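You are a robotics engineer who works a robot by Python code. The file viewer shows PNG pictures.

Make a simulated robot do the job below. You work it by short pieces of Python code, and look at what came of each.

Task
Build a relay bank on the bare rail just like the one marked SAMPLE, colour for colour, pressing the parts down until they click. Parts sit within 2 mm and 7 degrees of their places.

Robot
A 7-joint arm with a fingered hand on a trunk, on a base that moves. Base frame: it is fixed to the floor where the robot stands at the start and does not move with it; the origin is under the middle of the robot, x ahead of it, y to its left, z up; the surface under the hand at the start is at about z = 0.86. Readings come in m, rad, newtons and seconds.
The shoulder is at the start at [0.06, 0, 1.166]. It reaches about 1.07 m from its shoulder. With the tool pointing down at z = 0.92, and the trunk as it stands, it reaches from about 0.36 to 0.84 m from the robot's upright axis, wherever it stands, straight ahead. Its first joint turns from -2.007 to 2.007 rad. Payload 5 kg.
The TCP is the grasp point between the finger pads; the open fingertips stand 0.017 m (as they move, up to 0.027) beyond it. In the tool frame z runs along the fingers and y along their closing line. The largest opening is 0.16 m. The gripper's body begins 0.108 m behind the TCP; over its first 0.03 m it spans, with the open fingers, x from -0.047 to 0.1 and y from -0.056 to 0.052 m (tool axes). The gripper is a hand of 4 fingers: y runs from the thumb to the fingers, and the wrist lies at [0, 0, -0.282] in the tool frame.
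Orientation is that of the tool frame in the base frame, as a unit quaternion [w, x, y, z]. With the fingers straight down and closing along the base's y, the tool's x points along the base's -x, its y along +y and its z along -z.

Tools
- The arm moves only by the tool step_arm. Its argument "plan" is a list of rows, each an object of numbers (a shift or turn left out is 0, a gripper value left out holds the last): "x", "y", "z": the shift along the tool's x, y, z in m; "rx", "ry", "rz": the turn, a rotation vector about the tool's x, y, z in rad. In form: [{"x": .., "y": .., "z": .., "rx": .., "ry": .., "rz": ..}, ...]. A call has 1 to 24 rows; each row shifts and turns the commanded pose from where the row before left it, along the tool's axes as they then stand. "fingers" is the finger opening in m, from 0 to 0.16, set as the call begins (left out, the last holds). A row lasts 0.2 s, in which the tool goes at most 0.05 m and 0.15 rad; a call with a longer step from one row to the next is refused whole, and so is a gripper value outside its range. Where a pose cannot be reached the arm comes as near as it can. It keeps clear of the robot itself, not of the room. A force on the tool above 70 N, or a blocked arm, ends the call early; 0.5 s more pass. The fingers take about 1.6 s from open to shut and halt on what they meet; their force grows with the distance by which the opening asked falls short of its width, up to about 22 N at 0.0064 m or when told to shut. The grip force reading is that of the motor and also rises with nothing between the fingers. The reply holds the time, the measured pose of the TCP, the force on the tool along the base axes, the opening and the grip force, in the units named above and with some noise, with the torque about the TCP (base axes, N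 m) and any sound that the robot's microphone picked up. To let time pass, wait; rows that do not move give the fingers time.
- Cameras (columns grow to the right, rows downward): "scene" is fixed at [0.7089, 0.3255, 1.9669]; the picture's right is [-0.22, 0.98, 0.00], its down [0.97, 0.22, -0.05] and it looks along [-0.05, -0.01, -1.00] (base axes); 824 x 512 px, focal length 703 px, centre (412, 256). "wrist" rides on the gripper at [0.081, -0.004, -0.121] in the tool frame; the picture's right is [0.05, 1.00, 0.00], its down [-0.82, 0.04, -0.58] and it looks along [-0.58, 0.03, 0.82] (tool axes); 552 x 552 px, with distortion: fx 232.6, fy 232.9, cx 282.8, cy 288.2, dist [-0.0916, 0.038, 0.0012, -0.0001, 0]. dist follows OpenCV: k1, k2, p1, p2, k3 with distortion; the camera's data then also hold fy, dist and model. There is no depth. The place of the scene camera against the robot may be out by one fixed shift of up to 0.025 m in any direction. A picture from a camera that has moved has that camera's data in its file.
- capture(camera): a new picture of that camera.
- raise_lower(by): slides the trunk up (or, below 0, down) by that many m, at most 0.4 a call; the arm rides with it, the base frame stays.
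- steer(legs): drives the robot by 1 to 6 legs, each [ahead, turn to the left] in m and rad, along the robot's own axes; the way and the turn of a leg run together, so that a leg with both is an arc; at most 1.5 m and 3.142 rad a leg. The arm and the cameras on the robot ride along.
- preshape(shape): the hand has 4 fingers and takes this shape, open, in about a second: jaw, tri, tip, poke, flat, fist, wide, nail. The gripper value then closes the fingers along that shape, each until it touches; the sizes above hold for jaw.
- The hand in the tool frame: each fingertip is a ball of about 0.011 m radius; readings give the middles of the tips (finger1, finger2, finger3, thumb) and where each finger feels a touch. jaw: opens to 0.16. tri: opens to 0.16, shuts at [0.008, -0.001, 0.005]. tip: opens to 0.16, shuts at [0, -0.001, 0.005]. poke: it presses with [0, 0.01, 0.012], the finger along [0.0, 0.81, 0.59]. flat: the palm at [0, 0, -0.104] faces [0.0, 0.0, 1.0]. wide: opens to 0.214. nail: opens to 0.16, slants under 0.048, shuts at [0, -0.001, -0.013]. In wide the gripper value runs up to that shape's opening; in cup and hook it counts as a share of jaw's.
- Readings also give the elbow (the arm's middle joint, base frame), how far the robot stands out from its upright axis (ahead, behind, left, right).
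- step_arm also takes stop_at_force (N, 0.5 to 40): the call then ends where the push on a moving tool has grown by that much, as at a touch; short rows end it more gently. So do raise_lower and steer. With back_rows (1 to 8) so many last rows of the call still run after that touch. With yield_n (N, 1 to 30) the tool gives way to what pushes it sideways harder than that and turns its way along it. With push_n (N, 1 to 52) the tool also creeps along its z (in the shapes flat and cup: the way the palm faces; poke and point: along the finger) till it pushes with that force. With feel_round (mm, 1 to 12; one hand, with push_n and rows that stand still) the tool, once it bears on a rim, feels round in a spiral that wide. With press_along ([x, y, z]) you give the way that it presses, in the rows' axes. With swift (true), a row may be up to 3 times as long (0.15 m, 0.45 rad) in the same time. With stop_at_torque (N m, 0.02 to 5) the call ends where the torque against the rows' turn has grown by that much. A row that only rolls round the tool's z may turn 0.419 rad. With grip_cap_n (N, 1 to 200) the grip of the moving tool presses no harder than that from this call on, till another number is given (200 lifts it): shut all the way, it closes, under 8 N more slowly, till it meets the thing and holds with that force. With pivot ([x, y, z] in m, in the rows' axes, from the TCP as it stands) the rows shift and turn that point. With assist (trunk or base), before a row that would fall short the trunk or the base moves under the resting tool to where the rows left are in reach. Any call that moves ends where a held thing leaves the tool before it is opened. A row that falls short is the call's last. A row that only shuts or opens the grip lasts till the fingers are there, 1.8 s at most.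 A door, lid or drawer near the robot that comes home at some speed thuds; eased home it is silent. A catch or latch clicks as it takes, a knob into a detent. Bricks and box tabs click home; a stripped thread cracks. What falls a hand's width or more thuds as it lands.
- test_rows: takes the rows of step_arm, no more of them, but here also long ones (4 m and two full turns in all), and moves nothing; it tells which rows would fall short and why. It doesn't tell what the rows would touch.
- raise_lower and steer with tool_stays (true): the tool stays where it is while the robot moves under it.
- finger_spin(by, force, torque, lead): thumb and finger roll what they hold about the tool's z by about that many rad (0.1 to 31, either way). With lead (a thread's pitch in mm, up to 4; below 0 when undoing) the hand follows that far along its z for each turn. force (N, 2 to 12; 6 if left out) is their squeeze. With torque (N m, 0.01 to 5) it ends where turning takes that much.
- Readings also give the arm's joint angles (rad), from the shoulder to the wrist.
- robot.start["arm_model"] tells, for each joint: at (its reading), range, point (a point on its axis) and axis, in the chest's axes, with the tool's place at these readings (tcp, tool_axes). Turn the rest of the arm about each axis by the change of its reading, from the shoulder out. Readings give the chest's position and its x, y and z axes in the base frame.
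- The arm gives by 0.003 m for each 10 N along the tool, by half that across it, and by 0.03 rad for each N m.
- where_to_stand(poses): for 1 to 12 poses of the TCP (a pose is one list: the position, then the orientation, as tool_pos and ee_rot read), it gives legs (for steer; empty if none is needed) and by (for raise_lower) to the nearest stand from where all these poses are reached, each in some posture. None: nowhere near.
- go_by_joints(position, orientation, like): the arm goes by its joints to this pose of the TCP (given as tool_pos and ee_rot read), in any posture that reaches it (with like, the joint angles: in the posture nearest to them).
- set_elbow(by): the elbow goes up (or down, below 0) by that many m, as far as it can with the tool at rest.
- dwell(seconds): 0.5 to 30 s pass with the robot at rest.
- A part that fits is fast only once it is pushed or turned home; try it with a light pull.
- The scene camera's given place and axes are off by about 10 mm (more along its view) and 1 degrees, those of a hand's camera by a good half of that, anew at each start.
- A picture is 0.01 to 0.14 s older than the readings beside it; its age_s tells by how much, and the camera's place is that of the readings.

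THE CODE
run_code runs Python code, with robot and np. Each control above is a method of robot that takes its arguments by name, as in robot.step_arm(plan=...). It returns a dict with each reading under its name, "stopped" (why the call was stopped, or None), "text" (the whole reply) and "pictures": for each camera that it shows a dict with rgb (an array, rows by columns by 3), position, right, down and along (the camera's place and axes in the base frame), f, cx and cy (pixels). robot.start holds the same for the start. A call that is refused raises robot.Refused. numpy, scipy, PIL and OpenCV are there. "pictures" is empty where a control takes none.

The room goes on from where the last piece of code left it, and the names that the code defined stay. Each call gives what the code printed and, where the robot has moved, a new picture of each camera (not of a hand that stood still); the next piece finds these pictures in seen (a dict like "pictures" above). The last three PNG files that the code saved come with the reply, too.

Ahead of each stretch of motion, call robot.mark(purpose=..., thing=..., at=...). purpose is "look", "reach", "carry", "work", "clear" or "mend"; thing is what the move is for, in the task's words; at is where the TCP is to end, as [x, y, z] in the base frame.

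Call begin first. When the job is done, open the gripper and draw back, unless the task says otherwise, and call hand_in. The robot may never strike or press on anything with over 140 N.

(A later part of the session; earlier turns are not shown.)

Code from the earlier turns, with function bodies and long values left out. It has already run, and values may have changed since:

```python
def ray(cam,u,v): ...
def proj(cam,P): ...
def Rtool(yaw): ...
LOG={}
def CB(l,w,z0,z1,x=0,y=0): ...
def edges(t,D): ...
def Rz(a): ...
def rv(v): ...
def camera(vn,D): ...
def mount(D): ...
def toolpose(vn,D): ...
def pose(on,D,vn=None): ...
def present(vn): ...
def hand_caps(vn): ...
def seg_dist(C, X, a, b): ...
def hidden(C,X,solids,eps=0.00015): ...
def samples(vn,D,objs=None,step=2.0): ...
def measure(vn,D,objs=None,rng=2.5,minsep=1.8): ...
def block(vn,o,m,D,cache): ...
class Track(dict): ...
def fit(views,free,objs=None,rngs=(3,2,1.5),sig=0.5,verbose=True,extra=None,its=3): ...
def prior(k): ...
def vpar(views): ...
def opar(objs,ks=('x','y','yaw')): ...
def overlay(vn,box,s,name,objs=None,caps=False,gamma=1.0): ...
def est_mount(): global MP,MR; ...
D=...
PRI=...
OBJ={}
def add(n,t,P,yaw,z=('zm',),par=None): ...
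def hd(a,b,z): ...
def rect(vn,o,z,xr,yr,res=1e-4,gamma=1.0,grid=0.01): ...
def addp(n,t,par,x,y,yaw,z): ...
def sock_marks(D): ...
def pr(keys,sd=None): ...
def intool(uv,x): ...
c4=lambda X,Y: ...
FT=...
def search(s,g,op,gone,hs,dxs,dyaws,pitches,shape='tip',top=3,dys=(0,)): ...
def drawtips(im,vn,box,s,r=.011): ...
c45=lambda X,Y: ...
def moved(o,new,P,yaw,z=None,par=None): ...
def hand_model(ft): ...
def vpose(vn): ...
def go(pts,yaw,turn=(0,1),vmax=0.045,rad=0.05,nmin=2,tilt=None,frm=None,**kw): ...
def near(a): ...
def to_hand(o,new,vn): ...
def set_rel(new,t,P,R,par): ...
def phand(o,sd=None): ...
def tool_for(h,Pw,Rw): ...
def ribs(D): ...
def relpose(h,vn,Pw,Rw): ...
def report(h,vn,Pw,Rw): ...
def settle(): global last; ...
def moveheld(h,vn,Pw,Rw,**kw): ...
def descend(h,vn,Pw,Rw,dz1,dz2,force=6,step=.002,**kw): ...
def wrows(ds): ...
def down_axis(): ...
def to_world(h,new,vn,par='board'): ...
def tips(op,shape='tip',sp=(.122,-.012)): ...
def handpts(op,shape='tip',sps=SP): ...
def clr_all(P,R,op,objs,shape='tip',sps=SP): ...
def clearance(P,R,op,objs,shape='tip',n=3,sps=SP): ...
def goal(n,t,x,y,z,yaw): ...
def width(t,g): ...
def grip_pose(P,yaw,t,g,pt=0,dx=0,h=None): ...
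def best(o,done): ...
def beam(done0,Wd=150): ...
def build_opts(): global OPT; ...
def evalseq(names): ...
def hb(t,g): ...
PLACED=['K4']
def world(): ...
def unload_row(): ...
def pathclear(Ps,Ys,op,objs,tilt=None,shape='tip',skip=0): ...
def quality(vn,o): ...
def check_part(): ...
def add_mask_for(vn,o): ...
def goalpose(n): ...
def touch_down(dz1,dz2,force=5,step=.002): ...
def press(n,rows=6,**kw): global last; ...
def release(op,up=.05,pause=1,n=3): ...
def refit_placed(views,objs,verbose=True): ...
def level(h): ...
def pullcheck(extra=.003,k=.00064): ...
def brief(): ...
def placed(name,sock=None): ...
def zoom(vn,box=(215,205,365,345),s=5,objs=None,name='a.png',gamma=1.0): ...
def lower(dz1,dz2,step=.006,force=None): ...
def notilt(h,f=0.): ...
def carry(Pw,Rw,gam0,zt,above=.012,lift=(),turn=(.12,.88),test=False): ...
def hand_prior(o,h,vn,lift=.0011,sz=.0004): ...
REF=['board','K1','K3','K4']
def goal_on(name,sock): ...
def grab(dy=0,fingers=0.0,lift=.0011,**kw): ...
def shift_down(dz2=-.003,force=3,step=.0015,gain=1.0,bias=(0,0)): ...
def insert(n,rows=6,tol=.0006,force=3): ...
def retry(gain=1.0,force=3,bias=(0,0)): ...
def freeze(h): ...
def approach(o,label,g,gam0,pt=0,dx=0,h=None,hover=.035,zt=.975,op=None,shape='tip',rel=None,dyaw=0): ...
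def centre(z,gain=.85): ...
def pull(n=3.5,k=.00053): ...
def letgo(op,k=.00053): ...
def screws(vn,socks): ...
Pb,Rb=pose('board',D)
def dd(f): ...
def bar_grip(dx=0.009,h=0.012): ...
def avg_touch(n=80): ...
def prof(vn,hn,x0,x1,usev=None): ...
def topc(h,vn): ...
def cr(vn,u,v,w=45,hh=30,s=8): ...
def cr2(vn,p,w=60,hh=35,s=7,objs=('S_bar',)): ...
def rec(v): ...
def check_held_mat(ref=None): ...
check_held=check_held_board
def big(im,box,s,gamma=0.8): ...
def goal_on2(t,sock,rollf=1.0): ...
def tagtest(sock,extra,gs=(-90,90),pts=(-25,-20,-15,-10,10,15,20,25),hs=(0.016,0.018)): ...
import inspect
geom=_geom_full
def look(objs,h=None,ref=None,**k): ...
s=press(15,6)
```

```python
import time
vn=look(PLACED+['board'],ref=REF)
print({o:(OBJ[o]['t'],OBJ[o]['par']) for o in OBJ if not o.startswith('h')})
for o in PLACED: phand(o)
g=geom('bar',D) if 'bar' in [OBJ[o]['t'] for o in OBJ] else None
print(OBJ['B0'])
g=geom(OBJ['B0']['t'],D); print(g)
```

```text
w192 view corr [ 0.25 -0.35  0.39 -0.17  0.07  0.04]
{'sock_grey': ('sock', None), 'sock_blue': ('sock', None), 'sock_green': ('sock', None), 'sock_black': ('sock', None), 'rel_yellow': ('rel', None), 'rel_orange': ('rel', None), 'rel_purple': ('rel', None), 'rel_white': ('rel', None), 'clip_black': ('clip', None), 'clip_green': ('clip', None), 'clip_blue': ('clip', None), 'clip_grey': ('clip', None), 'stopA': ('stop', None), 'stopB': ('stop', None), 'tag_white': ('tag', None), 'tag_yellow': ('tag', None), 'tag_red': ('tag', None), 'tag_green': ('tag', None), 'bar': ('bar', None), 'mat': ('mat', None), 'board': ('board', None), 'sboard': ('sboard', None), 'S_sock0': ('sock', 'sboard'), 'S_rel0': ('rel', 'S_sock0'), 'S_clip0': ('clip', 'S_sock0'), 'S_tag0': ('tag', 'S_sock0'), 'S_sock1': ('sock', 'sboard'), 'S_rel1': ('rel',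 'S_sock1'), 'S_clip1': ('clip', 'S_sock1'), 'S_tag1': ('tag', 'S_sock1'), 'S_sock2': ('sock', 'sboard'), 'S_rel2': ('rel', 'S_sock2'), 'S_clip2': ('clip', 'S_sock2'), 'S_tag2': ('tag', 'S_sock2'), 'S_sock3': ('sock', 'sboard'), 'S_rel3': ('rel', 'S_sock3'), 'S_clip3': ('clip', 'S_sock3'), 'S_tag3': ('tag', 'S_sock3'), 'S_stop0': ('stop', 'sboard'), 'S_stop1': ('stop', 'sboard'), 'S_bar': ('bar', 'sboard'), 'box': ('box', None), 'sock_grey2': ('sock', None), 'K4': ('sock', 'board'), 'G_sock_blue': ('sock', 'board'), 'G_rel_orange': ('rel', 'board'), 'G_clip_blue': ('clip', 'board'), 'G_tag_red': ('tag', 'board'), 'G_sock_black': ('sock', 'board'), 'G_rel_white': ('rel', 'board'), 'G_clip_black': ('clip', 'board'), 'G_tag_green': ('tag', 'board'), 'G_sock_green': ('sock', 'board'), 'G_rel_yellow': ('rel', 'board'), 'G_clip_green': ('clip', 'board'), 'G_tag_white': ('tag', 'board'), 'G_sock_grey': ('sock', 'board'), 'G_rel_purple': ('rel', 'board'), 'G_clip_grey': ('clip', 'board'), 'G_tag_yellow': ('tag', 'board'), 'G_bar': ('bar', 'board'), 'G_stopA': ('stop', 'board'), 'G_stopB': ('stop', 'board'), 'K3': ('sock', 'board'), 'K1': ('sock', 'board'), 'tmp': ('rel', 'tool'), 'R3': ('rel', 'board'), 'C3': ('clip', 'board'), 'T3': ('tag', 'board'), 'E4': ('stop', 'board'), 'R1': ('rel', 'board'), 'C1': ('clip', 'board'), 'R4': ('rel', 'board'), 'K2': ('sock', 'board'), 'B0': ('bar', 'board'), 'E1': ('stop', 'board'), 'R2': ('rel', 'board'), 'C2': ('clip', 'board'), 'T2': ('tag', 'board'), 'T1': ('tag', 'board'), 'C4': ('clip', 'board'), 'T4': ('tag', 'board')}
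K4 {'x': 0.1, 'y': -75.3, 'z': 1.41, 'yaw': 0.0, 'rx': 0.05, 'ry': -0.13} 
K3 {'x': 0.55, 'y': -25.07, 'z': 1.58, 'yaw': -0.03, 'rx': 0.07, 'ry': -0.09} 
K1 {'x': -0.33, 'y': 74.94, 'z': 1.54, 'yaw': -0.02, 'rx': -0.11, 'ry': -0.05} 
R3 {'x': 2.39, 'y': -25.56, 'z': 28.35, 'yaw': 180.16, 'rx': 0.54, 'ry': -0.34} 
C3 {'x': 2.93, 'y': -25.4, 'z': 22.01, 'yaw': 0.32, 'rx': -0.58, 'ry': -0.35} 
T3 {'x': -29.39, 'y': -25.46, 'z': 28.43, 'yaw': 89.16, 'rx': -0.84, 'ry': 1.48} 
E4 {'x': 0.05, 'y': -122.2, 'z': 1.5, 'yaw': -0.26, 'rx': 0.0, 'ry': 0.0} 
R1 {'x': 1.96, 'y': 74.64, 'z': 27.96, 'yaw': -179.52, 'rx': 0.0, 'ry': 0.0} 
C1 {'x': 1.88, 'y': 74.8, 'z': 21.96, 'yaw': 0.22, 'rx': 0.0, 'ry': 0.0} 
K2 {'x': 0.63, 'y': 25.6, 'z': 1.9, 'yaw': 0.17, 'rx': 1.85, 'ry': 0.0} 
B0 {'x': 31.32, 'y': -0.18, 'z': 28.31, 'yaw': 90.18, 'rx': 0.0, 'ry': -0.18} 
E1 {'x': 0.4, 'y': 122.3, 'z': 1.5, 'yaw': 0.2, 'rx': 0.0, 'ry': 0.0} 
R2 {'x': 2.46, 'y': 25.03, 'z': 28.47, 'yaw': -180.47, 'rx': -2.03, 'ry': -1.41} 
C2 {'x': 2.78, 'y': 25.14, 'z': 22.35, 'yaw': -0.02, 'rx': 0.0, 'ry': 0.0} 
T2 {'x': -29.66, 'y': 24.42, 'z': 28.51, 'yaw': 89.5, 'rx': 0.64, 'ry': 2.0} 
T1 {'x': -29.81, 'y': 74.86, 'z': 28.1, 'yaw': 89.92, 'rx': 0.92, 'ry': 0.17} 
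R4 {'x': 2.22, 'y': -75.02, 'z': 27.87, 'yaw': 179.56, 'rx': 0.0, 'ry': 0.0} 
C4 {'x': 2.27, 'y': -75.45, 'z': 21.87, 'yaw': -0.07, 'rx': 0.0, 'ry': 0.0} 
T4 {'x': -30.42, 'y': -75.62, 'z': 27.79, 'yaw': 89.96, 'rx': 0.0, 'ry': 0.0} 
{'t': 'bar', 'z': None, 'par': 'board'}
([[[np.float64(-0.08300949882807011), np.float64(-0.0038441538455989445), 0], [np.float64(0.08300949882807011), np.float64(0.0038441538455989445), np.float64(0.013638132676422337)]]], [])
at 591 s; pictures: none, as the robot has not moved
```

```python
for o in ['S_bar','S_sock0','S_sock1','S_sock2','S_sock3','S_stop0','S_stop1','S_rel0','S_clip0','S_tag0','G_bar']:
    try: print(o, {k.split('.')[1]:round(D[k]*(1000 if k.split('.')[1] in 'xyz' else 57.3),2) for k in D if k.startswith(o+'.')}, OBJ[o])
    except Exception as e: print(o,e)
print({k:round(v*1000,2) for k,v in D.items() if '.' not in k})
from PIL import Image
sc=seen['scene']['rgb']
a=Image.fromarray(sc[185:295,90:300]).resize((1260,660),Image.BICUBIC); b=Image.fromarray(sc[360:470,90:300]).resize((1260,660),Image.BICUBIC)
im=Image.new('RGB',(1260,1320)); im.paste(a,(0,0)); im.paste(b,(0,660)); im.save('a.png')
zoom(vn,box=(10,140,380,290),s=3,objs=['B0','K1','K2','K3','K4'],name='b.png')
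print([k for k in LOG if 'S_bar' in LOG[k].get('objs',[])])
```

```text
S_bar {'x': np.float64(30.45), 'y': 0, 'yaw': 90.01} {'t': 'bar', 'z': ('zS0', 'sH', 'zB'), 'par': 'sboard'}
S_sock0 {'x': 0, 'y': 75.0, 'yaw': 0.0} {'t': 'sock', 'z': ('zS0',), 'par': 'sboard'}
S_sock1 {'x': 0, 'y': 25.0, 'yaw': 0.0} {'t': 'sock', 'z': ('zS0',), 'par': 'sboard'}
S_sock2 {'x': 0, 'y': -25.0, 'yaw': 0.0} {'t': 'sock', 'z': ('zS0',), 'par': 'sboard'}
S_sock3 {'x': 0, 'y': -75.0, 'yaw': 0.0} {'t': 'sock', 'z': ('zS0',), 'par': 'sboard'}
S_stop0 {'x': 0, 'y': 122.0, 'yaw': 0.0} {'t': 'stop', 'z': ('zE',), 'par': 'sboard'}
S_stop1 {'x': 0, 'y': -122.0, 'yaw': 0.0} {'t': 'stop', 'z': ('zE',), 'par': 'sboard'}
S_rel0 {'x': 0, 'y': 0, 'yaw': 0.0} {'t': 'rel', 'z': ('sH', 'zR'), 'par': 'S_sock0'}
S_clip0 {'x': 0, 'y': 0, 'yaw': 0.0} {'t': 'clip', 'z': ('sH', 'zC'), 'par': 'S_sock0'}
S_tag0 {'x': np.float64(-30.58), 'y': 0, 'yaw': 90.01} {'t': 'tag', 'z': ('sH', 'zT'), 'par': 'S_sock0'}
G_bar {'x': 31.1, 'y': 0, 'z': np.float64(27.94), 'yaw': 90.06} {'t': 'bar', 'z': None, 'par': 'board'}
{'sL': np.float64(80.07), 'sW': np.float64(27.93), 'sH': np.float64(26.36), 'snw': np.float64(36.69), 'snh': np.float64(6.66), 'rL': np.float64(27.77), 'rW': np.float64(21.85), 'rH': np.float64(33.93), 'tL': np.float64(19.95), 'tW': np.float64(9.96), 'tH': np.float64(21.78), 'bL': np.float64(166.02), 'bW': np.float64(7.69), 'bH': np.float64(13.64), 'eL': np.float64(49.89), 'eW': np.float64(11.84), 'eH': np.float64(36.01), 'enw': np.float64(35.74), 'enh': np.float64(6.93), 'cL': np.float64(37.95), 'cW': np.float64(11.9), 'cH': np.float64(43.9), 'ch': np.float64(40.88), 'cT': np.float64(2.89), 'ckL': np.float64(15.73), 'ckW': np.float64(11.76), 'ckH': np.float64(53.75), 'mL': np.float64(321.0), 'mW': np.float64(401.05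), 'mT': np.float64(12.95), 'oL': np.float64(149.6), 'oW': np.float64(299.9), 'oT': np.float64(7.29), 'aL': np.float64(34.73), 'aW': np.float64(280.11), 'aH': np.float64(7.62), 'pitch': 50.0, 'ey': 122.5, 'dL': np.float64(5.8), 'dW': np.float64(23.72), 'dW2': np.float64(7.5), 'zm': np.float64(874.69), 'zb': np.float64(871.17), 'cs0': np.float64(-1.74), 'cw0': np.float64(-4.34), 'cs1': np.float64(-0.82), 'cw1': np.float64(-1.88), 'cs2': np.float64(16.67), 'cw2': np.float64(-1.41), 'cs3': np.float64(-4.52), 'cw3': np.float64(3.13), 'cs4': np.float64(15.76), 'cw4': np.float64(3.04), 'cs5': np.float64(3.16), 'cw5': np.float64(-0.81), 'zS': 28.0, 'zR': np.float64(1.16), 'zC': np.float64(-4.44), 'zT': np.float64(1.27), 'zB': np.float64(1.06), 'zE': np.float64(2.28), 'xT': np.float64(-30.11), 'xB': np.float64(30.98), 'xR': np.float64(1.97), 'zS0': np.float64(1.55), 'tsL': np.float64(5.86), 'tsW': np.float64(14.79), 'csL': np.float64(4.04), 'csW': np.float64(12.89), 'csx': np.float64(17.56), 'rsL': np.float64(2.39), 'rsW1': np.float64(9.02), 'rsW2': np.float64(15.18), 'rsx': np.float64(8.01), 'bsL': np.float64(4.12), 'zt': np.float64(862.23), 'xL': 102.0, 'xW': np.float64(117.5), 'xH': np.float64(75.87), 'rg': np.float64(29.4), 'eg': np.float64(13.17), 'ribL': np.float64(16.99), 'ribW': np.float64(2.66), 'ribH': np.float64(1.88), 'rsl': np.float64(3.64), 'rsw': np.float64(20.32), 'rsp': np.float64(10.61), 'bev_rel': np.float64(1.41), 'bev_sock': np.float64(0.13), 'bev_tag': np.float64(1.36), 'bev_clip': np.float64(0.57), 'bev_stop': np.float64(0.42), 'bev_bar': np.float64(0.34), 'zbar': 0.0, 'ztab': 860.89}
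[]
at 591 s; pictures: a.png
```

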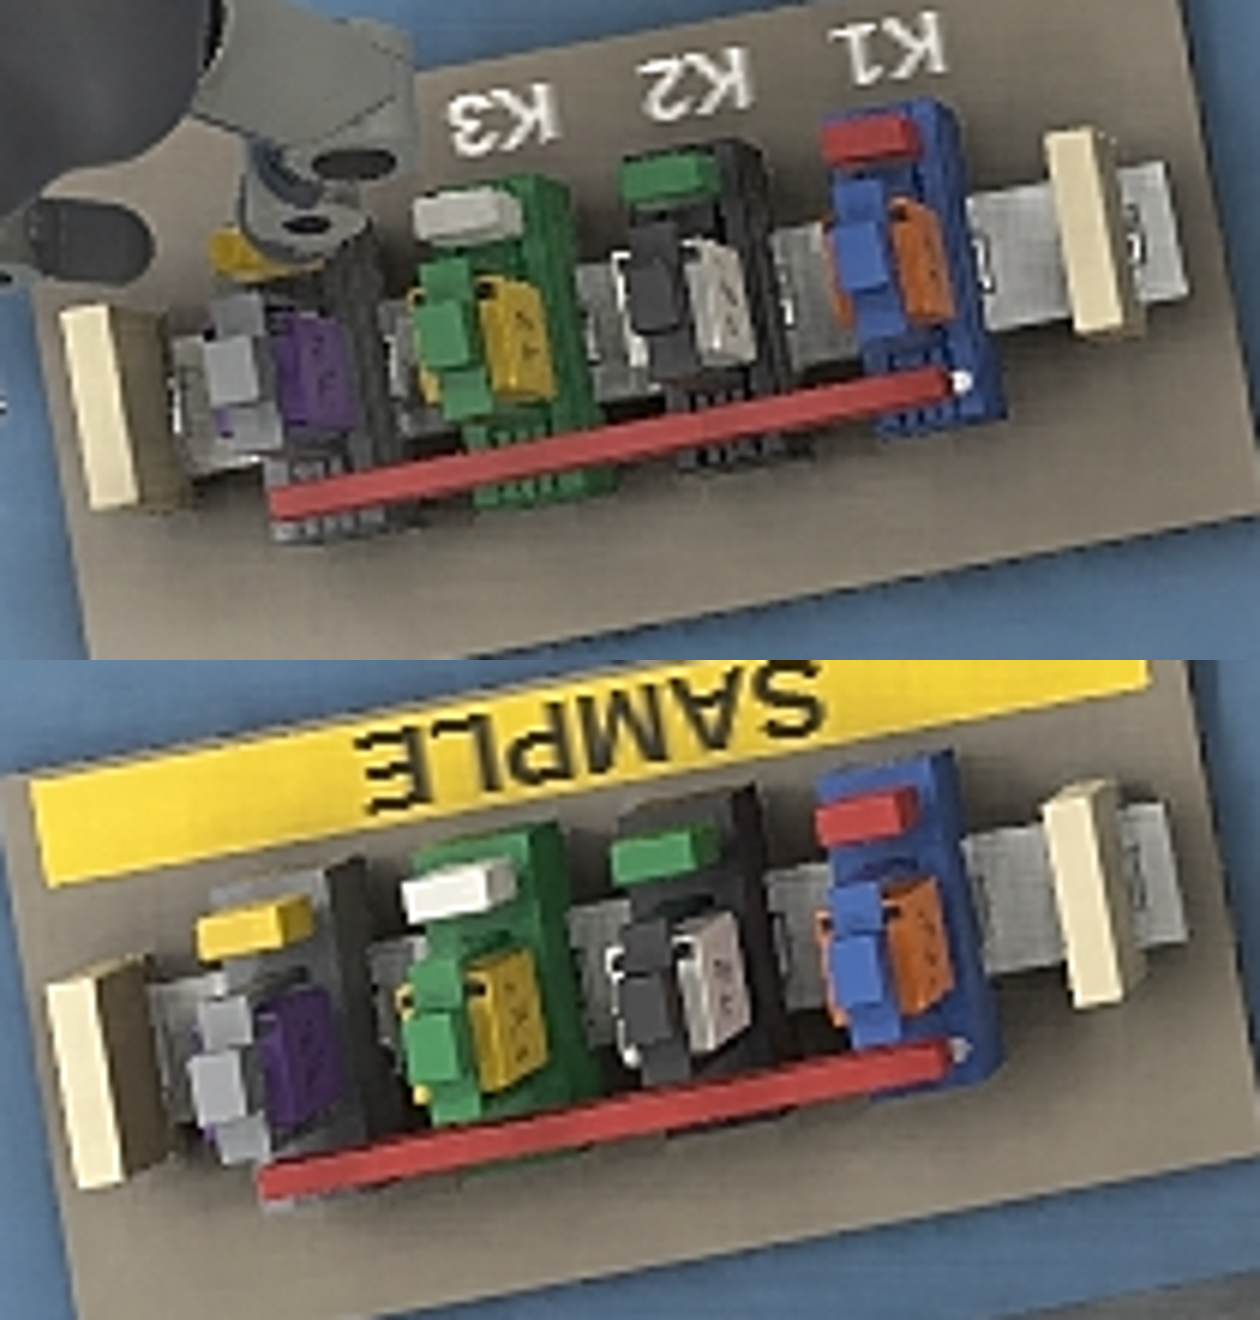

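```python
print(LOG['w150'].keys())
hs=[o for o in OBJ if o.startswith('h') and o[1:].isdigit()]
print([(o,OBJ[o]['t']) for o in hs])
for k in LOG:
    if k.startswith('w') and k[1:].isdigit():
        L=LOG[k]; hh=[o for o in L.get('objs',[]) if o in hs]
        extra={kk:L[kk] for kk in L if kk in('t','time','F','force')}
        try:
            P=vpose(k)[0]
        except Exception as e: P=None
        print(k,hh,np.round(P,4) if P is not None else None,extra, 'B0' in L.get('objs',[]))
```

```text
] [ 0.7296 -0.0666  0.9007] {} False
w12 ['h1'] [ 0.7303 -0.0661  0.8957] {} False
w13 ['h1'] [ 0.7301 -0.0656  0.8951] {} False
w14 ['h1'] [ 0.7301 -0.0662  0.8953] {} False
w15 ['h1'] [ 0.73   -0.066   0.8964] {} False
w16 [] [ 0.7244 -0.0742  0.9218] {} False
w17 [] [ 0.7236 -0.0741  0.9143] {} False
w18 [] [0.7212 0.4596 0.9382] {} False
w19 ['h2'] [0.7213 0.4579 0.899 ] {} False
w20 ['h2'] [ 0.7066 -0.0231  0.9076] {} False
w21 ['h2'] [ 0.7083 -0.0233  0.9014] {} False
w22 ['h2'] [ 0.7086 -0.0232  0.8933] {} False
w23 [] [ 0.7073 -0.0223  0.9503] {} False
w24 [] [0.6476 0.378  0.9388] {} False
w25 ['h3'] [0.6513 0.3778 0.8985] {} False
w26 ['h3'] [0.6661 0.0697 0.9071] {} False
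w27 ['h3'] [0.6684 0.0691 0.901 ] {} False
w28 ['h3'] [0.6685 0.0688 0.8931] {} False
w29 [] [0.6792 0.0741 0.9629] {} False
w30 [] [0.6166 0.3464 0.9412] {} False
w31 ['h4'] [0.6168 0.3442 0.9078] {} False
w32 ['h4'] [ 0.7105 -0.0231  0.9497] {} False
w33 ['h4'] [ 0.7103 -0.0217  0.9361] {} False
w34 ['h4'] [ 0.7103 -0.0217  0.93  ] {} False
w35 [] [0.5397 0.6123 0.9535] {} False
w36 ['h5'] [0.5444 0.6122 0.9191] {} False
w37 ['h5'] [ 0.7125 -0.0217  0.9796] {} False
w38 ['h5'] [ 0.7098 -0.023   0.9466] {} False
w39 ['h5'] [ 0.7105 -0.0228  0.9363] {} False
w40 ['h5'] [ 0.7108 -0.0227  0.9358] {} False
w41 [] [0.5982 0.6006 0.9286] {} False
w42 ['h6'] [0.6003 0.6004 0.8954] {} False
w43 ['h6'] [ 0.685  -0.0327  0.9287] {} False
w44 ['h6'] [ 0.6804 -0.0348  0.9273] {} False
w45 ['h6'] [ 0.6808 -0.0351  0.9234] {} False
w46 ['h6'] [ 0.6813 -0.035   0.9203] {} False
w47 ['h6'] [ 0.6815 -0.0355  0.9167] {} False
w48 [] [0.5903 0.5402 0.9458] {} False
w49 ['h7'] [0.5939 0.5393 0.91  ] {} False
w50 ['h7'] [ 0.7453 -0.1151  0.9141] {} False
w51 ['h7'] [ 0.7455 -0.1125  0.9158] {} False
w52 ['h7'] [ 0.7454 -0.1124  0.9075] {} False
w53 [] [0.5944 0.396  0.9387] {} False
w54 ['h8'] [0.5979 0.3968 0.9072] {} False
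w55 ['h8'] [0.67   0.0699 0.9392] {} False
w56 ['h8'] [0.6718 0.0686 0.9368] {} False
w57 ['h8'] [0.6714 0.0694 0.9354] {} False
w58 ['h8'] [0.6714 0.0689 0.9292] {} False
w59 [] [0.6421 0.4734 0.9539] {} False
w60 ['h9'] [0.6426 0.4731 0.9193] {} False
w61 ['h9'] [0.6682 0.0688 0.9837] {} False
w62 ['h9'] [0.6706 0.0694 0.9471] {} False
w63 ['h9'] [0.6704 0.0693 0.9368] {} False
w64 [] [0.5801 0.4493 0.9426] {} False
w65 ['h10'] [0.58   0.4473 0.9063] {} False
w66 ['h10'] [ 0.727  -0.0686  0.9396] {} False
w67 ['h10'] [ 0.729  -0.0695  0.9382] {} False
w68 ['h10'] [ 0.7299 -0.069   0.9352] {} False
w69 ['h10'] [ 0.7294 -0.0689  0.929 ] {} False
w70 ['h10'] [ 0.7297 -0.0688  0.9318] {} False
w71 [] [0.6686 0.0691 0.965 ] {} False
w72 ['h11'] [0.672  0.0693 0.9376] {} False
w73 ['h11'] [0.6724 0.0693 0.9471] {} False
w74 ['h11'] [0.6717 0.0691 0.9352] {} False
w75 [] [0.6657 0.545  0.9395] {} False
w76 ['h11'] [0.6673 0.5458 0.8985] {} False
w77 ['h11'] [0.6859 0.0196 0.9058] {} False
w78 ['h11'] [0.6884 0.0213 0.9045] {} False
w79 ['h11'] [0.6904 0.0209 0.9001] {} False
w80 ['h11'] [0.6902 0.0211 0.8931] {} False
w81 [] [0.69   0.0211 0.9304] {} False
w82 [] [0.4355 0.581  0.9314] {} False
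w83 [] [0.4377 0.5806 0.8933] {} False
w84 ['h12'] [0.4376 0.5805 0.893 ] {} False
w85 ['h12'] [0.7234 0.0199 0.9574] {} False
w86 ['h12'] [0.7226 0.0231 0.9556] {} False
w87 ['h12'] [0.7247 0.0196 0.9319] {} False
w88 ['h12'] [0.7248 0.0212 0.9283] {} False
w89 ['h12'] [0.7252 0.021  0.917 ] {} False
w90 ['h12'] [0.7253 0.0209 0.9158] {} False
w91 ['h12'] [0.7253 0.0209 0.9153] {} False
w92 ['h12'] [0.7241 0.0216 0.9184] {} False
w93 ['h12'] [0.7239 0.0216 0.9312] {} False
w94 ['h12'] [0.724  0.0215 0.9271] {} False
w95 ['h12'] [0.7252 0.0208 0.9165] {} False
w96 [] [0.7119 0.0488 0.9341] {} False
w97 [] [0.7235 0.0204 0.9294] {} True
w98 ['h13'] [0.725  0.0201 0.9166] {} False
w99 ['h13'] [0.7256 0.0212 0.931 ] {} False
w100 ['h13'] [0.4434 0.566  0.9091] {} False
w101 ['h13'] [0.443  0.5647 0.9022] {} False
w102 ['h13'] [0.4438 0.5644 0.8936] {} False
w103 [] [0.4372 0.582  0.9176] {} False
w104 ['h14'] [0.4371 0.5801 0.8929] {} False
w105 ['h14'] [0.7209 0.02   0.9482] {} False
w106 ['h14'] [0.724  0.0204 0.932 ] {} False
w107 ['h14'] [0.725  0.0204 0.9281] {} False
w108 ['h14'] [0.7248 0.0202 0.9168] {} False
w109 ['h14'] [0.7245 0.0199 0.9194] {} False
w110 [] [0.7247 0.0195 0.9933] {} True
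w111 [] [0.7031 0.3885 0.9457] {} False
w112 ['h15'] [0.7029 0.3887 0.9088] {} False
w113 ['h15'] [0.6509 0.1132 0.9205] {} True
w114 ['h15'] [0.6501 0.1145 0.9143] {} True
w115 ['h15'] [0.651  0.1145 0.9099] {} True
w116 ['h15'] [0.6512 0.1143 0.908 ] {} True
w117 ['h15'] [0.6509 0.1142 0.9076] {} True
w118 ['h15'] [0.6508 0.114  0.9069] {} True
w119 ['h15'] [0.6508 0.114  0.9067] {} True
w120 ['h15'] [0.6511 0.1134 0.9054] {} True
w121 ['h15'] [0.6512 0.1134 0.9052] {} True
w122 ['h15'] [0.6511 0.1134 0.9061] {} True
w123 [] [0.6506 0.1133 0.943 ] {} True
w124 [] [0.5609 0.5019 0.9446] {} False
w125 ['h16'] [0.5608 0.5008 0.9101] {} False
w126 ['h16'] [0.6925 0.022  0.9476] {} True
w127 ['h16'] [0.6919 0.0224 0.9421] {} True
w128 ['h16'] [0.6918 0.0222 0.9388] {} True
w129 ['h16'] [0.6917 0.0223 0.9324] {} True
w130 [] [0.692  0.0226 0.9702] {} True
w131 [] [0.4986 0.537  0.9535] {} False
w132 ['h17'] [0.5014 0.5389 0.9186] {} False
w133 ['h17'] [0.6872 0.0231 0.9809] {} True
w134 ['h17'] [0.6918 0.0236 0.9795] {} True
w135 ['h17'] [0.6905 0.0237 0.9474] {} True
w136 ['h17'] [0.6911 0.0243 0.9355] {} True
w137 ['h17'] [0.6909 0.0243 0.936 ] {} True
w138 [] [0.6249 0.6866 0.929 ] {} False
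w139 ['h18'] [0.6278 0.6847 0.8972] {} False
w140 ['h18'] [0.6578 0.0101 0.9385] {} True
w141 ['h18'] [0.6606 0.0109 0.9312] {} True
w142 ['h18'] [0.6617 0.0112 0.9251] {} True
w143 ['h18'] [0.662  0.0106 0.9185] {} True
w144 [] [0.6621 0.011  0.9568] {} True
w145 [] [0.65   0.6183 0.927 ] {} False
w146 ['h19'] [0.6507 0.618  0.8965] {} False
w147 ['h19'] [0.6393 0.0568 0.9405] {} True
w148 ['h19'] [0.6403 0.0558 0.9306] {} True
w149 ['h19'] [0.6407 0.0565 0.9251] {} True
w150 ['h19'] [0.6409 0.0562 0.9183] {} True
w151 [] [0.6404 0.0563 0.9557] {} True
w152 [] [0.6836 0.4225 0.9543] {} False
w153 ['h20'] [0.6854 0.4231 0.9201] {} False
w154 ['h20'] [ 0.7263 -0.0694  0.9854] {} True
w155 ['h20'] [ 0.7284 -0.0683  0.9813] {} True
w156 ['h20'] [ 0.7292 -0.0693  0.9483] {} True
w157 ['h20'] [ 0.7292 -0.0689  0.9378] {} True
w158 ['h20'] [ 0.7286 -0.0686  0.9488] {} True
w159 ['h20'] [ 0.7295 -0.0689  0.937 ] {} True
w160 ['h20'] [ 0.7295 -0.0686  0.9359] {} True
w161 ['h20'] [ 0.7294 -0.0681  0.9389] {} True
w162 ['h20'] [ 0.7279 -0.1897  0.9046] {} True
w163 [] [ 0.7278 -0.0686  0.9601] {} True
w164 ['h21'] [ 0.73   -0.0687  0.9347] {} True
w165 ['h21'] [ 0.7301 -0.0687  0.9318] {} True
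w166 ['h21'] [ 0.7299 -0.0685  0.9324] {} True
w167 ['h21'] [ 0.7298 -0.0683  0.933 ] {} True
w168 ['h21'] [ 0.73   -0.0683  0.9334] {} True
w169 ['h21'] [ 0.7304 -0.0682  0.9352] {} True
w170 ['h21'] [ 0.7294 -0.0681  0.9494] {} True
w171 ['h21'] [ 0.7299 -0.0683  0.9414] {} True
w172 ['h21'] [ 0.7301 -0.0679  0.9384] {} True
w173 ['h21'] [ 0.7298 -0.0682  0.9318] {} True
w174 ['h21'] [ 0.7294 -0.0673  0.9331] {} True
w175 ['h21'] [ 0.7297 -0.0678  0.9321] {} True
w176 ['h21'] [ 0.7295 -0.0676  0.9326] {} True
w177 [] [ 0.7292 -0.0666  0.9678] {} True
w178 [] [ 0.726  -0.1911  0.9399] {} True
w179 ['h22'] [ 0.7286 -0.1884  0.9049] {} True
w180 ['h22'] [ 0.7276 -0.0683  0.9811] {} True
w181 ['h22'] [ 0.73   -0.0682  0.9792] {} True
w182 ['h22'] [ 0.7289 -0.0678  0.945 ] {} True
w183 ['h22'] [ 0.7291 -0.068   0.9347] {} True
w184 ['h22'] [ 0.7288 -0.0681  0.9348] {} True
w185 [] [0.575  0.6669 0.9237] {} False
w186 ['h23'] [0.5762 0.6654 0.8981] {} False
w187 ['h23'] [ 0.6982 -0.0807  0.9417] {} True
w188 ['h23'] [ 0.6989 -0.0825  0.9324] {} True
w189 ['h23'] [ 0.6991 -0.0813  0.926 ] {} True
w190 ['h23'] [ 0.6993 -0.0812  0.9199] {} True
w191 ['h23'] [ 0.6989 -0.0815  0.9213] {} True
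w192 [] [ 0.6981 -0.0818  0.9582] {} True
at 591 s; pictures: none, as the robot has not moved
```

```python
def probe(vns,items,refobjs=None):
    Dsave=dict(D); PRIsave=dict(PRI); Ls={v:list(LOG[v]['objs']) for v in vns}
    out=[]
    try:
        for v in vns:
            ob=[o for o in Ls[v] if not(o.startswith('h') and o[1:].isdigit() and OBJ[o]['t']=='bar')]
            if 'B0' not in ob: ob.append('B0')
            LOG[v]['objs']=ob
        fit(vns,vpar(vns),objs=refobjs or ['board','K1','K3','K4'],rngs=(4,3,2,1.5),verbose=False)
        for o,ps in items:
            for p in ps: PRI[o+'.'+p]=(D[o+'.'+p],0.005 if p in 'xyz' else 0.1)
            sd=fit(vns,[o+'.'+p for p in ps],objs=[o],rngs=(3,2,1.5),verbose=False)
            out.append(o+' '+' '.join('%s %.2f±%.2f'%(p,D[o+'.'+p]*(1000 if p in 'xyz' else 57.3),sd[o+'.'+p]*(1000 if p in 'xyz' else 57.3)) for p in ps))
    finally:
        D.clear(); D.update(Dsave); PRI.clear(); PRI.update(PRIsave)
        for v in vns: LOG[v]['objs']=Ls[v]
    print(vns if len(vns)<4 else len(vns),' | '.join(out))
for v in ['w89','w90','w91','w95','w96','w97','w108','w110']:
    try: probe([v],[('B0',['z','ry']),('K2',['z','rx','y'])])
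    except Exception as e: print(v,e)
```

```text
['w89'] B0 z 29.59±0.30 ry -1.26±0.24 | K2 z 1.99±0.15 rx 2.11±0.24 y 25.45±0.11
['w90'] B0 z 29.98±0.28 ry -1.32±0.21 | K2 z 1.96±0.14 rx 1.74±0.23 y 25.41±0.10
['w91'] B0 z 29.87±0.27 ry -1.41±0.20 | K2 z 2.04±0.14 rx 1.73±0.22 y 25.42±0.10
['w95'] B0 z 29.67±0.30 ry -1.37±0.24 | K2 z 1.92±0.15 rx 1.70±0.24 y 25.40±0.11
['w96'] B0 z 28.14±0.74 ry 0.17±0.47 | K2 z 2.38±0.20 rx 0.04±0.51 y 25.16±0.28
['w97'] B0 z 26.07±0.31 ry 0.99±0.27 | K2 z 2.26±0.18 rx 1.59±0.26 y 25.72±0.12
['w108'] B0 z 28.75±0.28 ry -0.98±0.25 | K2 z 2.17±0.15 rx 1.46±0.24 y 25.54±0.11
['w110'] B0 z 28.64±0.53 ry -0.56±0.53 | K2 z 2.38±0.36 rx 1.84±0.41 y 25.79±0.19
at 591 s; pictures: none, as the robot has not moved
```

```python
V=['w123','w130','w140','w144','w147','w151','w163','w177','w178','w180','w187','w188','w192']
t0=time.time()
probe(V,[('B0',['x','y','z','ry','rx','yaw']),('K2',['x','y','z','rx','ry']),('K3',['x','y','z','rx','ry']),('K1',['x','y','z','rx','ry']),('K4',['x','y','z','rx','ry'])],refobjs=['board','K1','K3','K4','E4'])
print(time.time()-t0)
```

```text
13 B0 x 31.40±0.03 y -0.68±0.07 z 27.94±0.06 ry -0.16±0.06 rx 0.64±0.13 yaw 90.26±0.02 | K2 x 0.53±0.06 y 25.05±0.04 z 1.70±0.07 rx 0.31±0.11 ry 0.21±0.16 | K3 x 0.66±0.06 y -25.00±0.04 z 1.27±0.09 rx 0.29±0.12 ry -0.15±0.14 | K1 x -0.30±0.05 y 74.91±0.04 z 1.55±0.06 rx -0.13±0.10 ry 0.01±0.10 | K4 x 0.13±0.05 y -75.16±0.05 z 1.35±0.06 rx 0.12±0.11 ry -0.08±0.11
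23.027178525924683
at 591 s; pictures: none, as the robot has not moved
```

```python
probe(['w81','w85','w87','w97','w110'],[('K2',['x','y','z','rx','ry']),('K3',['x','y','z','rx','ry'])],refobjs=['board','K1','K3','K4','E4'])
probe(['w110','w113','w114','w123'],[('K2',['x','y','z','rx','ry']),('B0',['x','y','z','ry','yaw'])],refobjs=['board','K1','K3','K4','E4'])
V=['w147','w151','w163','w177','w180','w187','w188','w192']
probe(V,[('K2',['x','y','z','rx','ry']),('R2',['x','y','z','rx','ry']),('C2',['x','y','z','rx','ry']),('T2',['x','y','z','rx','ry']),('B0',['x','y','z','ry','yaw'])],refobjs=['board','K1','K3','K4','E4'])
```

```text
5 K2 x 0.56±0.06 y 25.63±0.07 z 2.11±0.11 rx 1.80±0.13 ry 0.19±0.14 | K3 x 0.66±0.08 y -24.59±0.14 z 1.67±0.20 rx 0.82±0.24 ry -0.11±0.18
4 K2 x 0.62±0.10 y 25.25±0.14 z 2.07±0.14 rx 0.51±0.28 ry 0.12±0.24 | B0 x 31.31±0.06 y -0.08±0.29 z 28.44±0.23 ry -0.19±0.12 yaw 90.18±0.05
8 K2 x 0.72±0.07 y 24.98±0.04 z 1.56±0.10 rx 0.26±0.12 ry -0.40±0.20 | R2 x 2.20±0.07 y 24.58±0.05 z 27.90±0.15 rx -0.41±0.13 ry -0.24±0.17 | C2 x 2.76±0.08 y 24.51±0.09 z 22.03±0.08 rx -0.72±0.12 ry -0.23±0.12 | T2 x -29.46±0.06 y 24.52±0.08 z 28.52±0.10 rx 0.38±0.26 ry 1.66±0.37 | B0 x 31.50±0.02 y -0.70±0.10 z 28.02±0.08 ry -0.18±0.08 yaw 90.27±0.02
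at 591 s; pictures: none, as the robot has not moved
```

```python
dd(clearance)
for n in ['hand_spheres','handpts','hand_model','hand_pts','fingers_model']:
    if n in globals(): dd(globals()[n])
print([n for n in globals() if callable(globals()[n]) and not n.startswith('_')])
zoom('w108',box=(100,120,460,400),s=3,objs=['K2'],name='a.png')
zoom('w97',box=(100,120,460,400),s=3,objs=['K2'],name='b.png')
print(np.degrees(vpose('w108')[2]), Rb.T@(vpose('w108')[0]-Pb), np.degrees(vpose('w91')[2]))
```

```text
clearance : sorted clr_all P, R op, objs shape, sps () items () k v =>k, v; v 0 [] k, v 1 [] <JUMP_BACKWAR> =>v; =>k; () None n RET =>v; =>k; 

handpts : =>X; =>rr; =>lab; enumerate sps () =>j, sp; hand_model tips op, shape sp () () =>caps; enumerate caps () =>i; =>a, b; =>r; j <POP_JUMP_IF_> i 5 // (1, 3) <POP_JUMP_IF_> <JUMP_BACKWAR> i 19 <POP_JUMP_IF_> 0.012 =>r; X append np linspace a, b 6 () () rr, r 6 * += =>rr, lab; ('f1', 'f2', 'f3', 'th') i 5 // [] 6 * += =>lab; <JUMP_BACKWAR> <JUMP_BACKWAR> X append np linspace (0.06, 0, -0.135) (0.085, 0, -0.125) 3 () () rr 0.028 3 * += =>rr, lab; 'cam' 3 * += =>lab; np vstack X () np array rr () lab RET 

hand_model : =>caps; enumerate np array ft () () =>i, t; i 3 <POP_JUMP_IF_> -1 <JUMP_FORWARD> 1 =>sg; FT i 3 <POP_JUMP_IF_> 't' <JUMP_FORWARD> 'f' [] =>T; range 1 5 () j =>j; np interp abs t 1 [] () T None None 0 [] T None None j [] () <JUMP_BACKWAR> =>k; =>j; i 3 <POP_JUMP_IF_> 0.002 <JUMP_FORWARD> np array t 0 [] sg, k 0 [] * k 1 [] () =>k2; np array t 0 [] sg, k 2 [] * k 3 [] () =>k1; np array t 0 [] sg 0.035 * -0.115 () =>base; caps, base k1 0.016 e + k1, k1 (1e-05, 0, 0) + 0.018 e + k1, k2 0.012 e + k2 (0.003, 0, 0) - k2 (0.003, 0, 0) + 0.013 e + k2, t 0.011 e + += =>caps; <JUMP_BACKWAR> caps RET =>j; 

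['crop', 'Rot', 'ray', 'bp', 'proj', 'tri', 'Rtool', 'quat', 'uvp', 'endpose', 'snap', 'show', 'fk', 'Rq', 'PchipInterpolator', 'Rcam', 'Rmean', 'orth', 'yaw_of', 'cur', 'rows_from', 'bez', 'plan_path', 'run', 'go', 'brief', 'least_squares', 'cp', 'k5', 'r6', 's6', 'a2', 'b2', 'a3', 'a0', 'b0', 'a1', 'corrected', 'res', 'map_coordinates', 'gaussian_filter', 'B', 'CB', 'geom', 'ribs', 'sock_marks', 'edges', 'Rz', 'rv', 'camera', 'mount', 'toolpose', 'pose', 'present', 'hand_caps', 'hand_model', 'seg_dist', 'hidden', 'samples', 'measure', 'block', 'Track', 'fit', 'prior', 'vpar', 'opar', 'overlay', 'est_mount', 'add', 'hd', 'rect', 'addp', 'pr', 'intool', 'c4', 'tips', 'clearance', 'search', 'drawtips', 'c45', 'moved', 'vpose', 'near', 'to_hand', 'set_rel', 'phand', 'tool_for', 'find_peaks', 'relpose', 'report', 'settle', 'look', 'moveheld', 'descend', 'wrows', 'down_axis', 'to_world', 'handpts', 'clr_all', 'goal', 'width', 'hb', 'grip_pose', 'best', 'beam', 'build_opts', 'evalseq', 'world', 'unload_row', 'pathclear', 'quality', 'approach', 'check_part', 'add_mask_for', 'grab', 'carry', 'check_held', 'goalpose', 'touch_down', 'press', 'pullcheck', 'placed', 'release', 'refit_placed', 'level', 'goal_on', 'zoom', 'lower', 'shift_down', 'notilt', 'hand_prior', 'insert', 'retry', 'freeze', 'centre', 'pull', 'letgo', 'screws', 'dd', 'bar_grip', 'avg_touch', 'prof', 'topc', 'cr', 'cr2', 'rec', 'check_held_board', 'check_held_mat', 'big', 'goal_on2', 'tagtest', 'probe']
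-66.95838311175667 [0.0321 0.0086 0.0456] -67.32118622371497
at 591 s; pictures: none, as the robot has not moved
```

```python
Image.fromarray(LOG['w108']['rgb'][140:400,110:450]).resize((1360,1040),Image.BICUBIC).save('a.png') if 'rgb' in LOG['w108'] else print(LOG['w108'].keys())
dd(bar_grip)
for k,v in dict(x=31.45,y=-0.5,z=28.0).items(): D['B0.'+k]=v/1000
D['K2.rx']=np.radians(.28); D['K2.y']=.0250; D['K2.z']=.0016
D['R2.y']=.02465; D['R2.rx']=0; D['R2.ry']=0; D['R2.z']=.028; D['C2.y']=.0246; D['C2.z']=.022
for k in ['K2.rx','K2.y','K2.z','R2.y','R2.rx','R2.ry','R2.z','C2.y','C2.z','B0.x','B0.y','B0.z']:
    if k in PRI: PRI[k]=(D[k],PRI[k][1])
Pb,Rb=pose('board',D); yb=np.arctan2(Rb[1,0],Rb[0,0])
others=[p for p in PLACED if p!='B0']+['box']
for g in (-90,90):
  for v in (-0.0002,):
    for zc in (.036,.038,.040):
        R=Rtool(yb+np.radians(g)); P=Pb+Rb@np.array([.03145,v,zc])-R[:,2]*.005
        print(g,v,zc,[ (op,clearance(P,R,op,others,n=3)) for op in (.006,.016)])
```

```text
bar_grip : pose 'bar' D () =>Pk, _; near D 'bar.yaw' [] np pi - () =>gam; Rtool gam () rv ROLL 0 0 () @ =>Rt; Pk Z h * + Rtool gam () None None 0 [] dx * + Rt np array (0, -0.001, 0.0052) () @ - Rt, gam RET 

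-90 -0.0002 0.036 [(0.006, [(-4.1, 'R2', 'th'), (-3.9, 'R3', 'th'), (0.9, 'C3', 'th')]), (0.016, [(-4.1, 'R2', 'th'), (-3.9, 'R3', 'th'), (0.9, 'C2', 'th')])]
-90 -0.0002 0.038 [(0.006, [(-4.1, 'R2', 'th'), (-3.9, 'R3', 'th'), (0.8, 'C2', 'th')]), (0.016, [(-4.0, 'R2', 'th'), (-3.8, 'R3', 'th'), (0.8, 'C2', 'th')])]
-90 -0.0002 0.04 [(0.006, [(-3.7, 'R2', 'th'), (-3.6, 'R3', 'th'), (0.8, 'C2', 'th')]), (0.016, [(-3.6, 'R2', 'th'), (-3.5, 'R3', 'th'), (0.8, 'C2', 'th')])]
90 -0.0002 0.036 [(0.006, [(-2.0, 'R2', 'f2'), (-1.8, 'R3', 'f2'), (2.1, 'K3', 'f2')]), (0.016, [(-2.0, 'R2', 'f2'), (-1.8, 'R3', 'f2'), (2.1, 'K3', 'f2')])]
90 -0.0002 0.038 [(0.006, [(-2.0, 'R2', 'f2'), (-1.8, 'R3', 'f2'), (3.3, 'K3', 'f2')]), (0.016, [(-2.0, 'R2', 'f2'), (-1.8, 'R3', 'f2'), (3.3, 'K3', 'f2')])]
90 -0.0002 0.04 [(0.006, [(-2.0, 'R2', 'f2'), (-1.8, 'R3', 'f2'), (3.4, 'C3', 'f2')]), (0.016, [(-2.0, 'R2', 'f2'), (-1.8, 'R3', 'f2'), (3.3, 'C2', 'f2')])]
at 591 s; pictures: a.png
```

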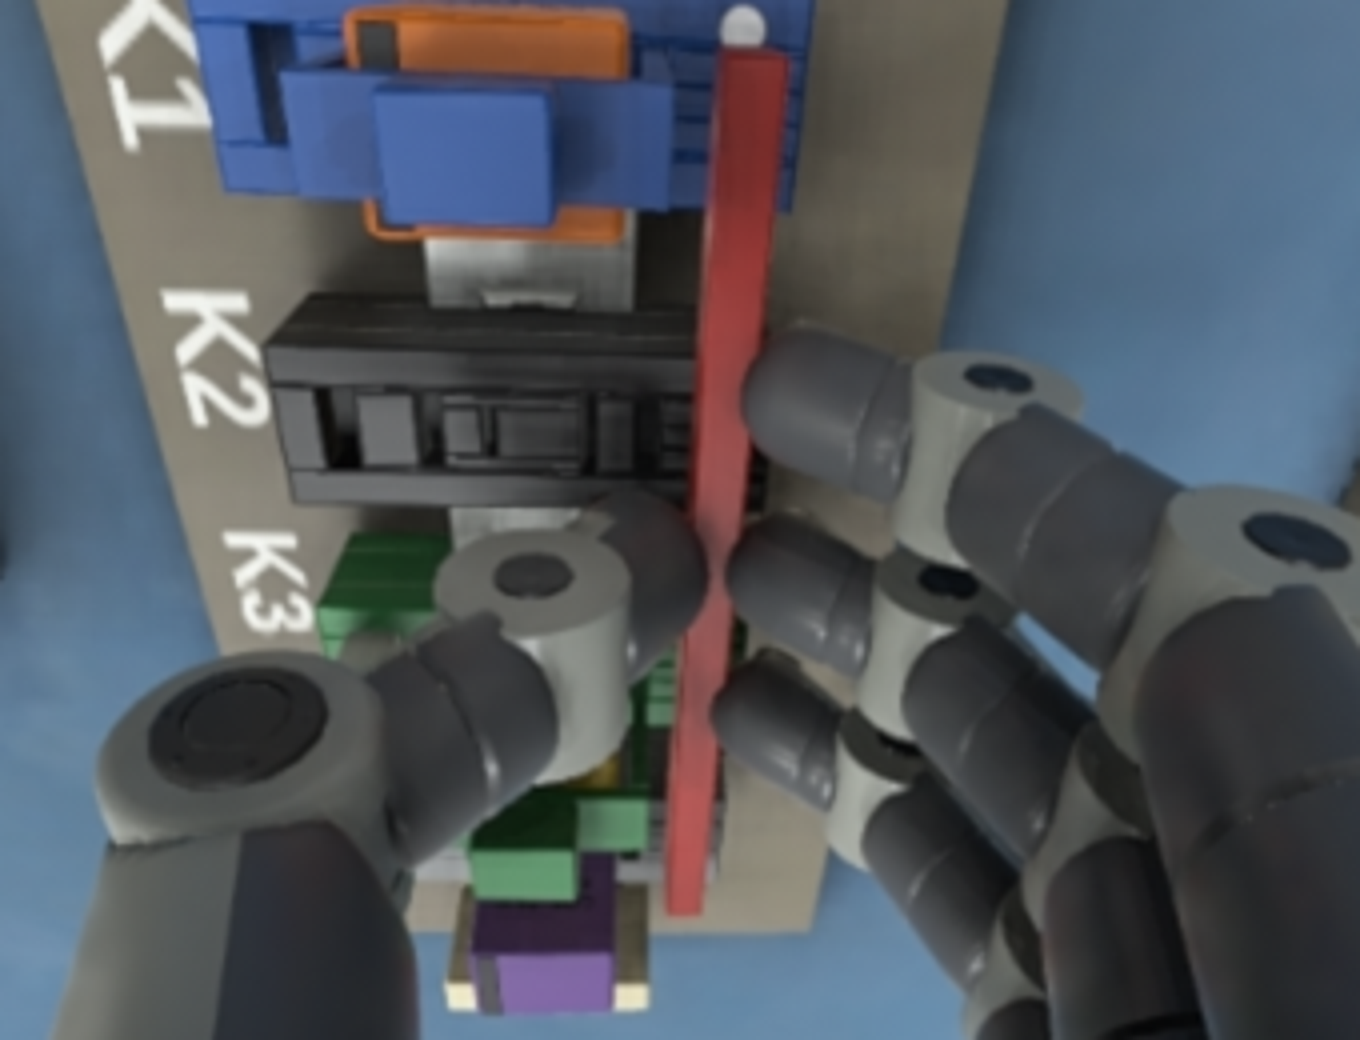

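```python
print(FT)
Image.fromarray(LOG['w186']['rgb'][240:420,290:470]).resize((1260,1260),Image.BICUBIC).save('a.png')
Image.fromarray(LOG['w108']['rgb'][200:380,280:460]).resize((1260,1260),Image.BICUBIC).save('b.png')
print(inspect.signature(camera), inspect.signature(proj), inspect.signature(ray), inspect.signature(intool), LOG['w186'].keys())
dd(camera); dd(intool); dd(proj); dd(tips)
```

```text
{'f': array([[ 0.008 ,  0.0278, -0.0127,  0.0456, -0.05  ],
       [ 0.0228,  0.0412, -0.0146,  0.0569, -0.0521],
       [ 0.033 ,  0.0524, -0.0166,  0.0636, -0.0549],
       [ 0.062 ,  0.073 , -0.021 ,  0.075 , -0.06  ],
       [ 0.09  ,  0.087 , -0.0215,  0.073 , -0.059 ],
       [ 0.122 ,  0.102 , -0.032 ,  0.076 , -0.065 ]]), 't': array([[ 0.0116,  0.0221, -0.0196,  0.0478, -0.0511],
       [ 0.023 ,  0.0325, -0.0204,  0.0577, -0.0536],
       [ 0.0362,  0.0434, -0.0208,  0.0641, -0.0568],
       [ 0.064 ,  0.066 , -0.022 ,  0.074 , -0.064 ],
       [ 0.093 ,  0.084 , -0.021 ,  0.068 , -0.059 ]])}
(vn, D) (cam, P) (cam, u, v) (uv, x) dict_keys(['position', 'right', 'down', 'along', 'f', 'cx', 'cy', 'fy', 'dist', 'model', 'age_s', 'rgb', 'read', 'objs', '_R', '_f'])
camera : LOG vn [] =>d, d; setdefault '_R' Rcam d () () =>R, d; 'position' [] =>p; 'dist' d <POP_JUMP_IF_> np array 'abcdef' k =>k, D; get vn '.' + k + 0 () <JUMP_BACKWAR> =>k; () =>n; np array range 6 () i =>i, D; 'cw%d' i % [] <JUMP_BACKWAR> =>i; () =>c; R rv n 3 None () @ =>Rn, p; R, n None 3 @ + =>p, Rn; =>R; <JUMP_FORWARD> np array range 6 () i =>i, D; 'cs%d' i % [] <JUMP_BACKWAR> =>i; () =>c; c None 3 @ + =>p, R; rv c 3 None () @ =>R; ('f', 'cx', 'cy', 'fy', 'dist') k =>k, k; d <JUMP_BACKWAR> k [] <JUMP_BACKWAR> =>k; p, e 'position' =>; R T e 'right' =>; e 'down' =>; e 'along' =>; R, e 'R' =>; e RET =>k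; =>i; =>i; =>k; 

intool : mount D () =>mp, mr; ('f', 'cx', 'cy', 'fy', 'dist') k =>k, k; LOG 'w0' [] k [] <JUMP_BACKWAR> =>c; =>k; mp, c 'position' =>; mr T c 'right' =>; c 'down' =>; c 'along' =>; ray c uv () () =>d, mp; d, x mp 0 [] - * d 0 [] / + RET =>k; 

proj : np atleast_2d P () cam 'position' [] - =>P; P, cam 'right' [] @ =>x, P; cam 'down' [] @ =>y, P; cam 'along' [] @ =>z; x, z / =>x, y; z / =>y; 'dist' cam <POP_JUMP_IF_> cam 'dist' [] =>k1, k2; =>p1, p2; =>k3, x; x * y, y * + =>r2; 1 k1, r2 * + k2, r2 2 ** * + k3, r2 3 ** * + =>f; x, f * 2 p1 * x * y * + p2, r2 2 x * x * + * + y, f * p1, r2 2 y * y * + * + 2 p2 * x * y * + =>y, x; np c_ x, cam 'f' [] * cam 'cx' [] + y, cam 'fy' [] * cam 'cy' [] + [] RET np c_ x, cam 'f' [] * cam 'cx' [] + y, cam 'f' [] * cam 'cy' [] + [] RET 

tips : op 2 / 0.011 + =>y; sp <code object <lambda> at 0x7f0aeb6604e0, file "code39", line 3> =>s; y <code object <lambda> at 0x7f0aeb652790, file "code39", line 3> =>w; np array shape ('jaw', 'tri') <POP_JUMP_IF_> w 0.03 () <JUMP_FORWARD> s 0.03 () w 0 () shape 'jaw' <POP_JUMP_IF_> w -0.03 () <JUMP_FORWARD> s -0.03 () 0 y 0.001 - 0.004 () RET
at 591 s; pictures: a.png, b.png
```

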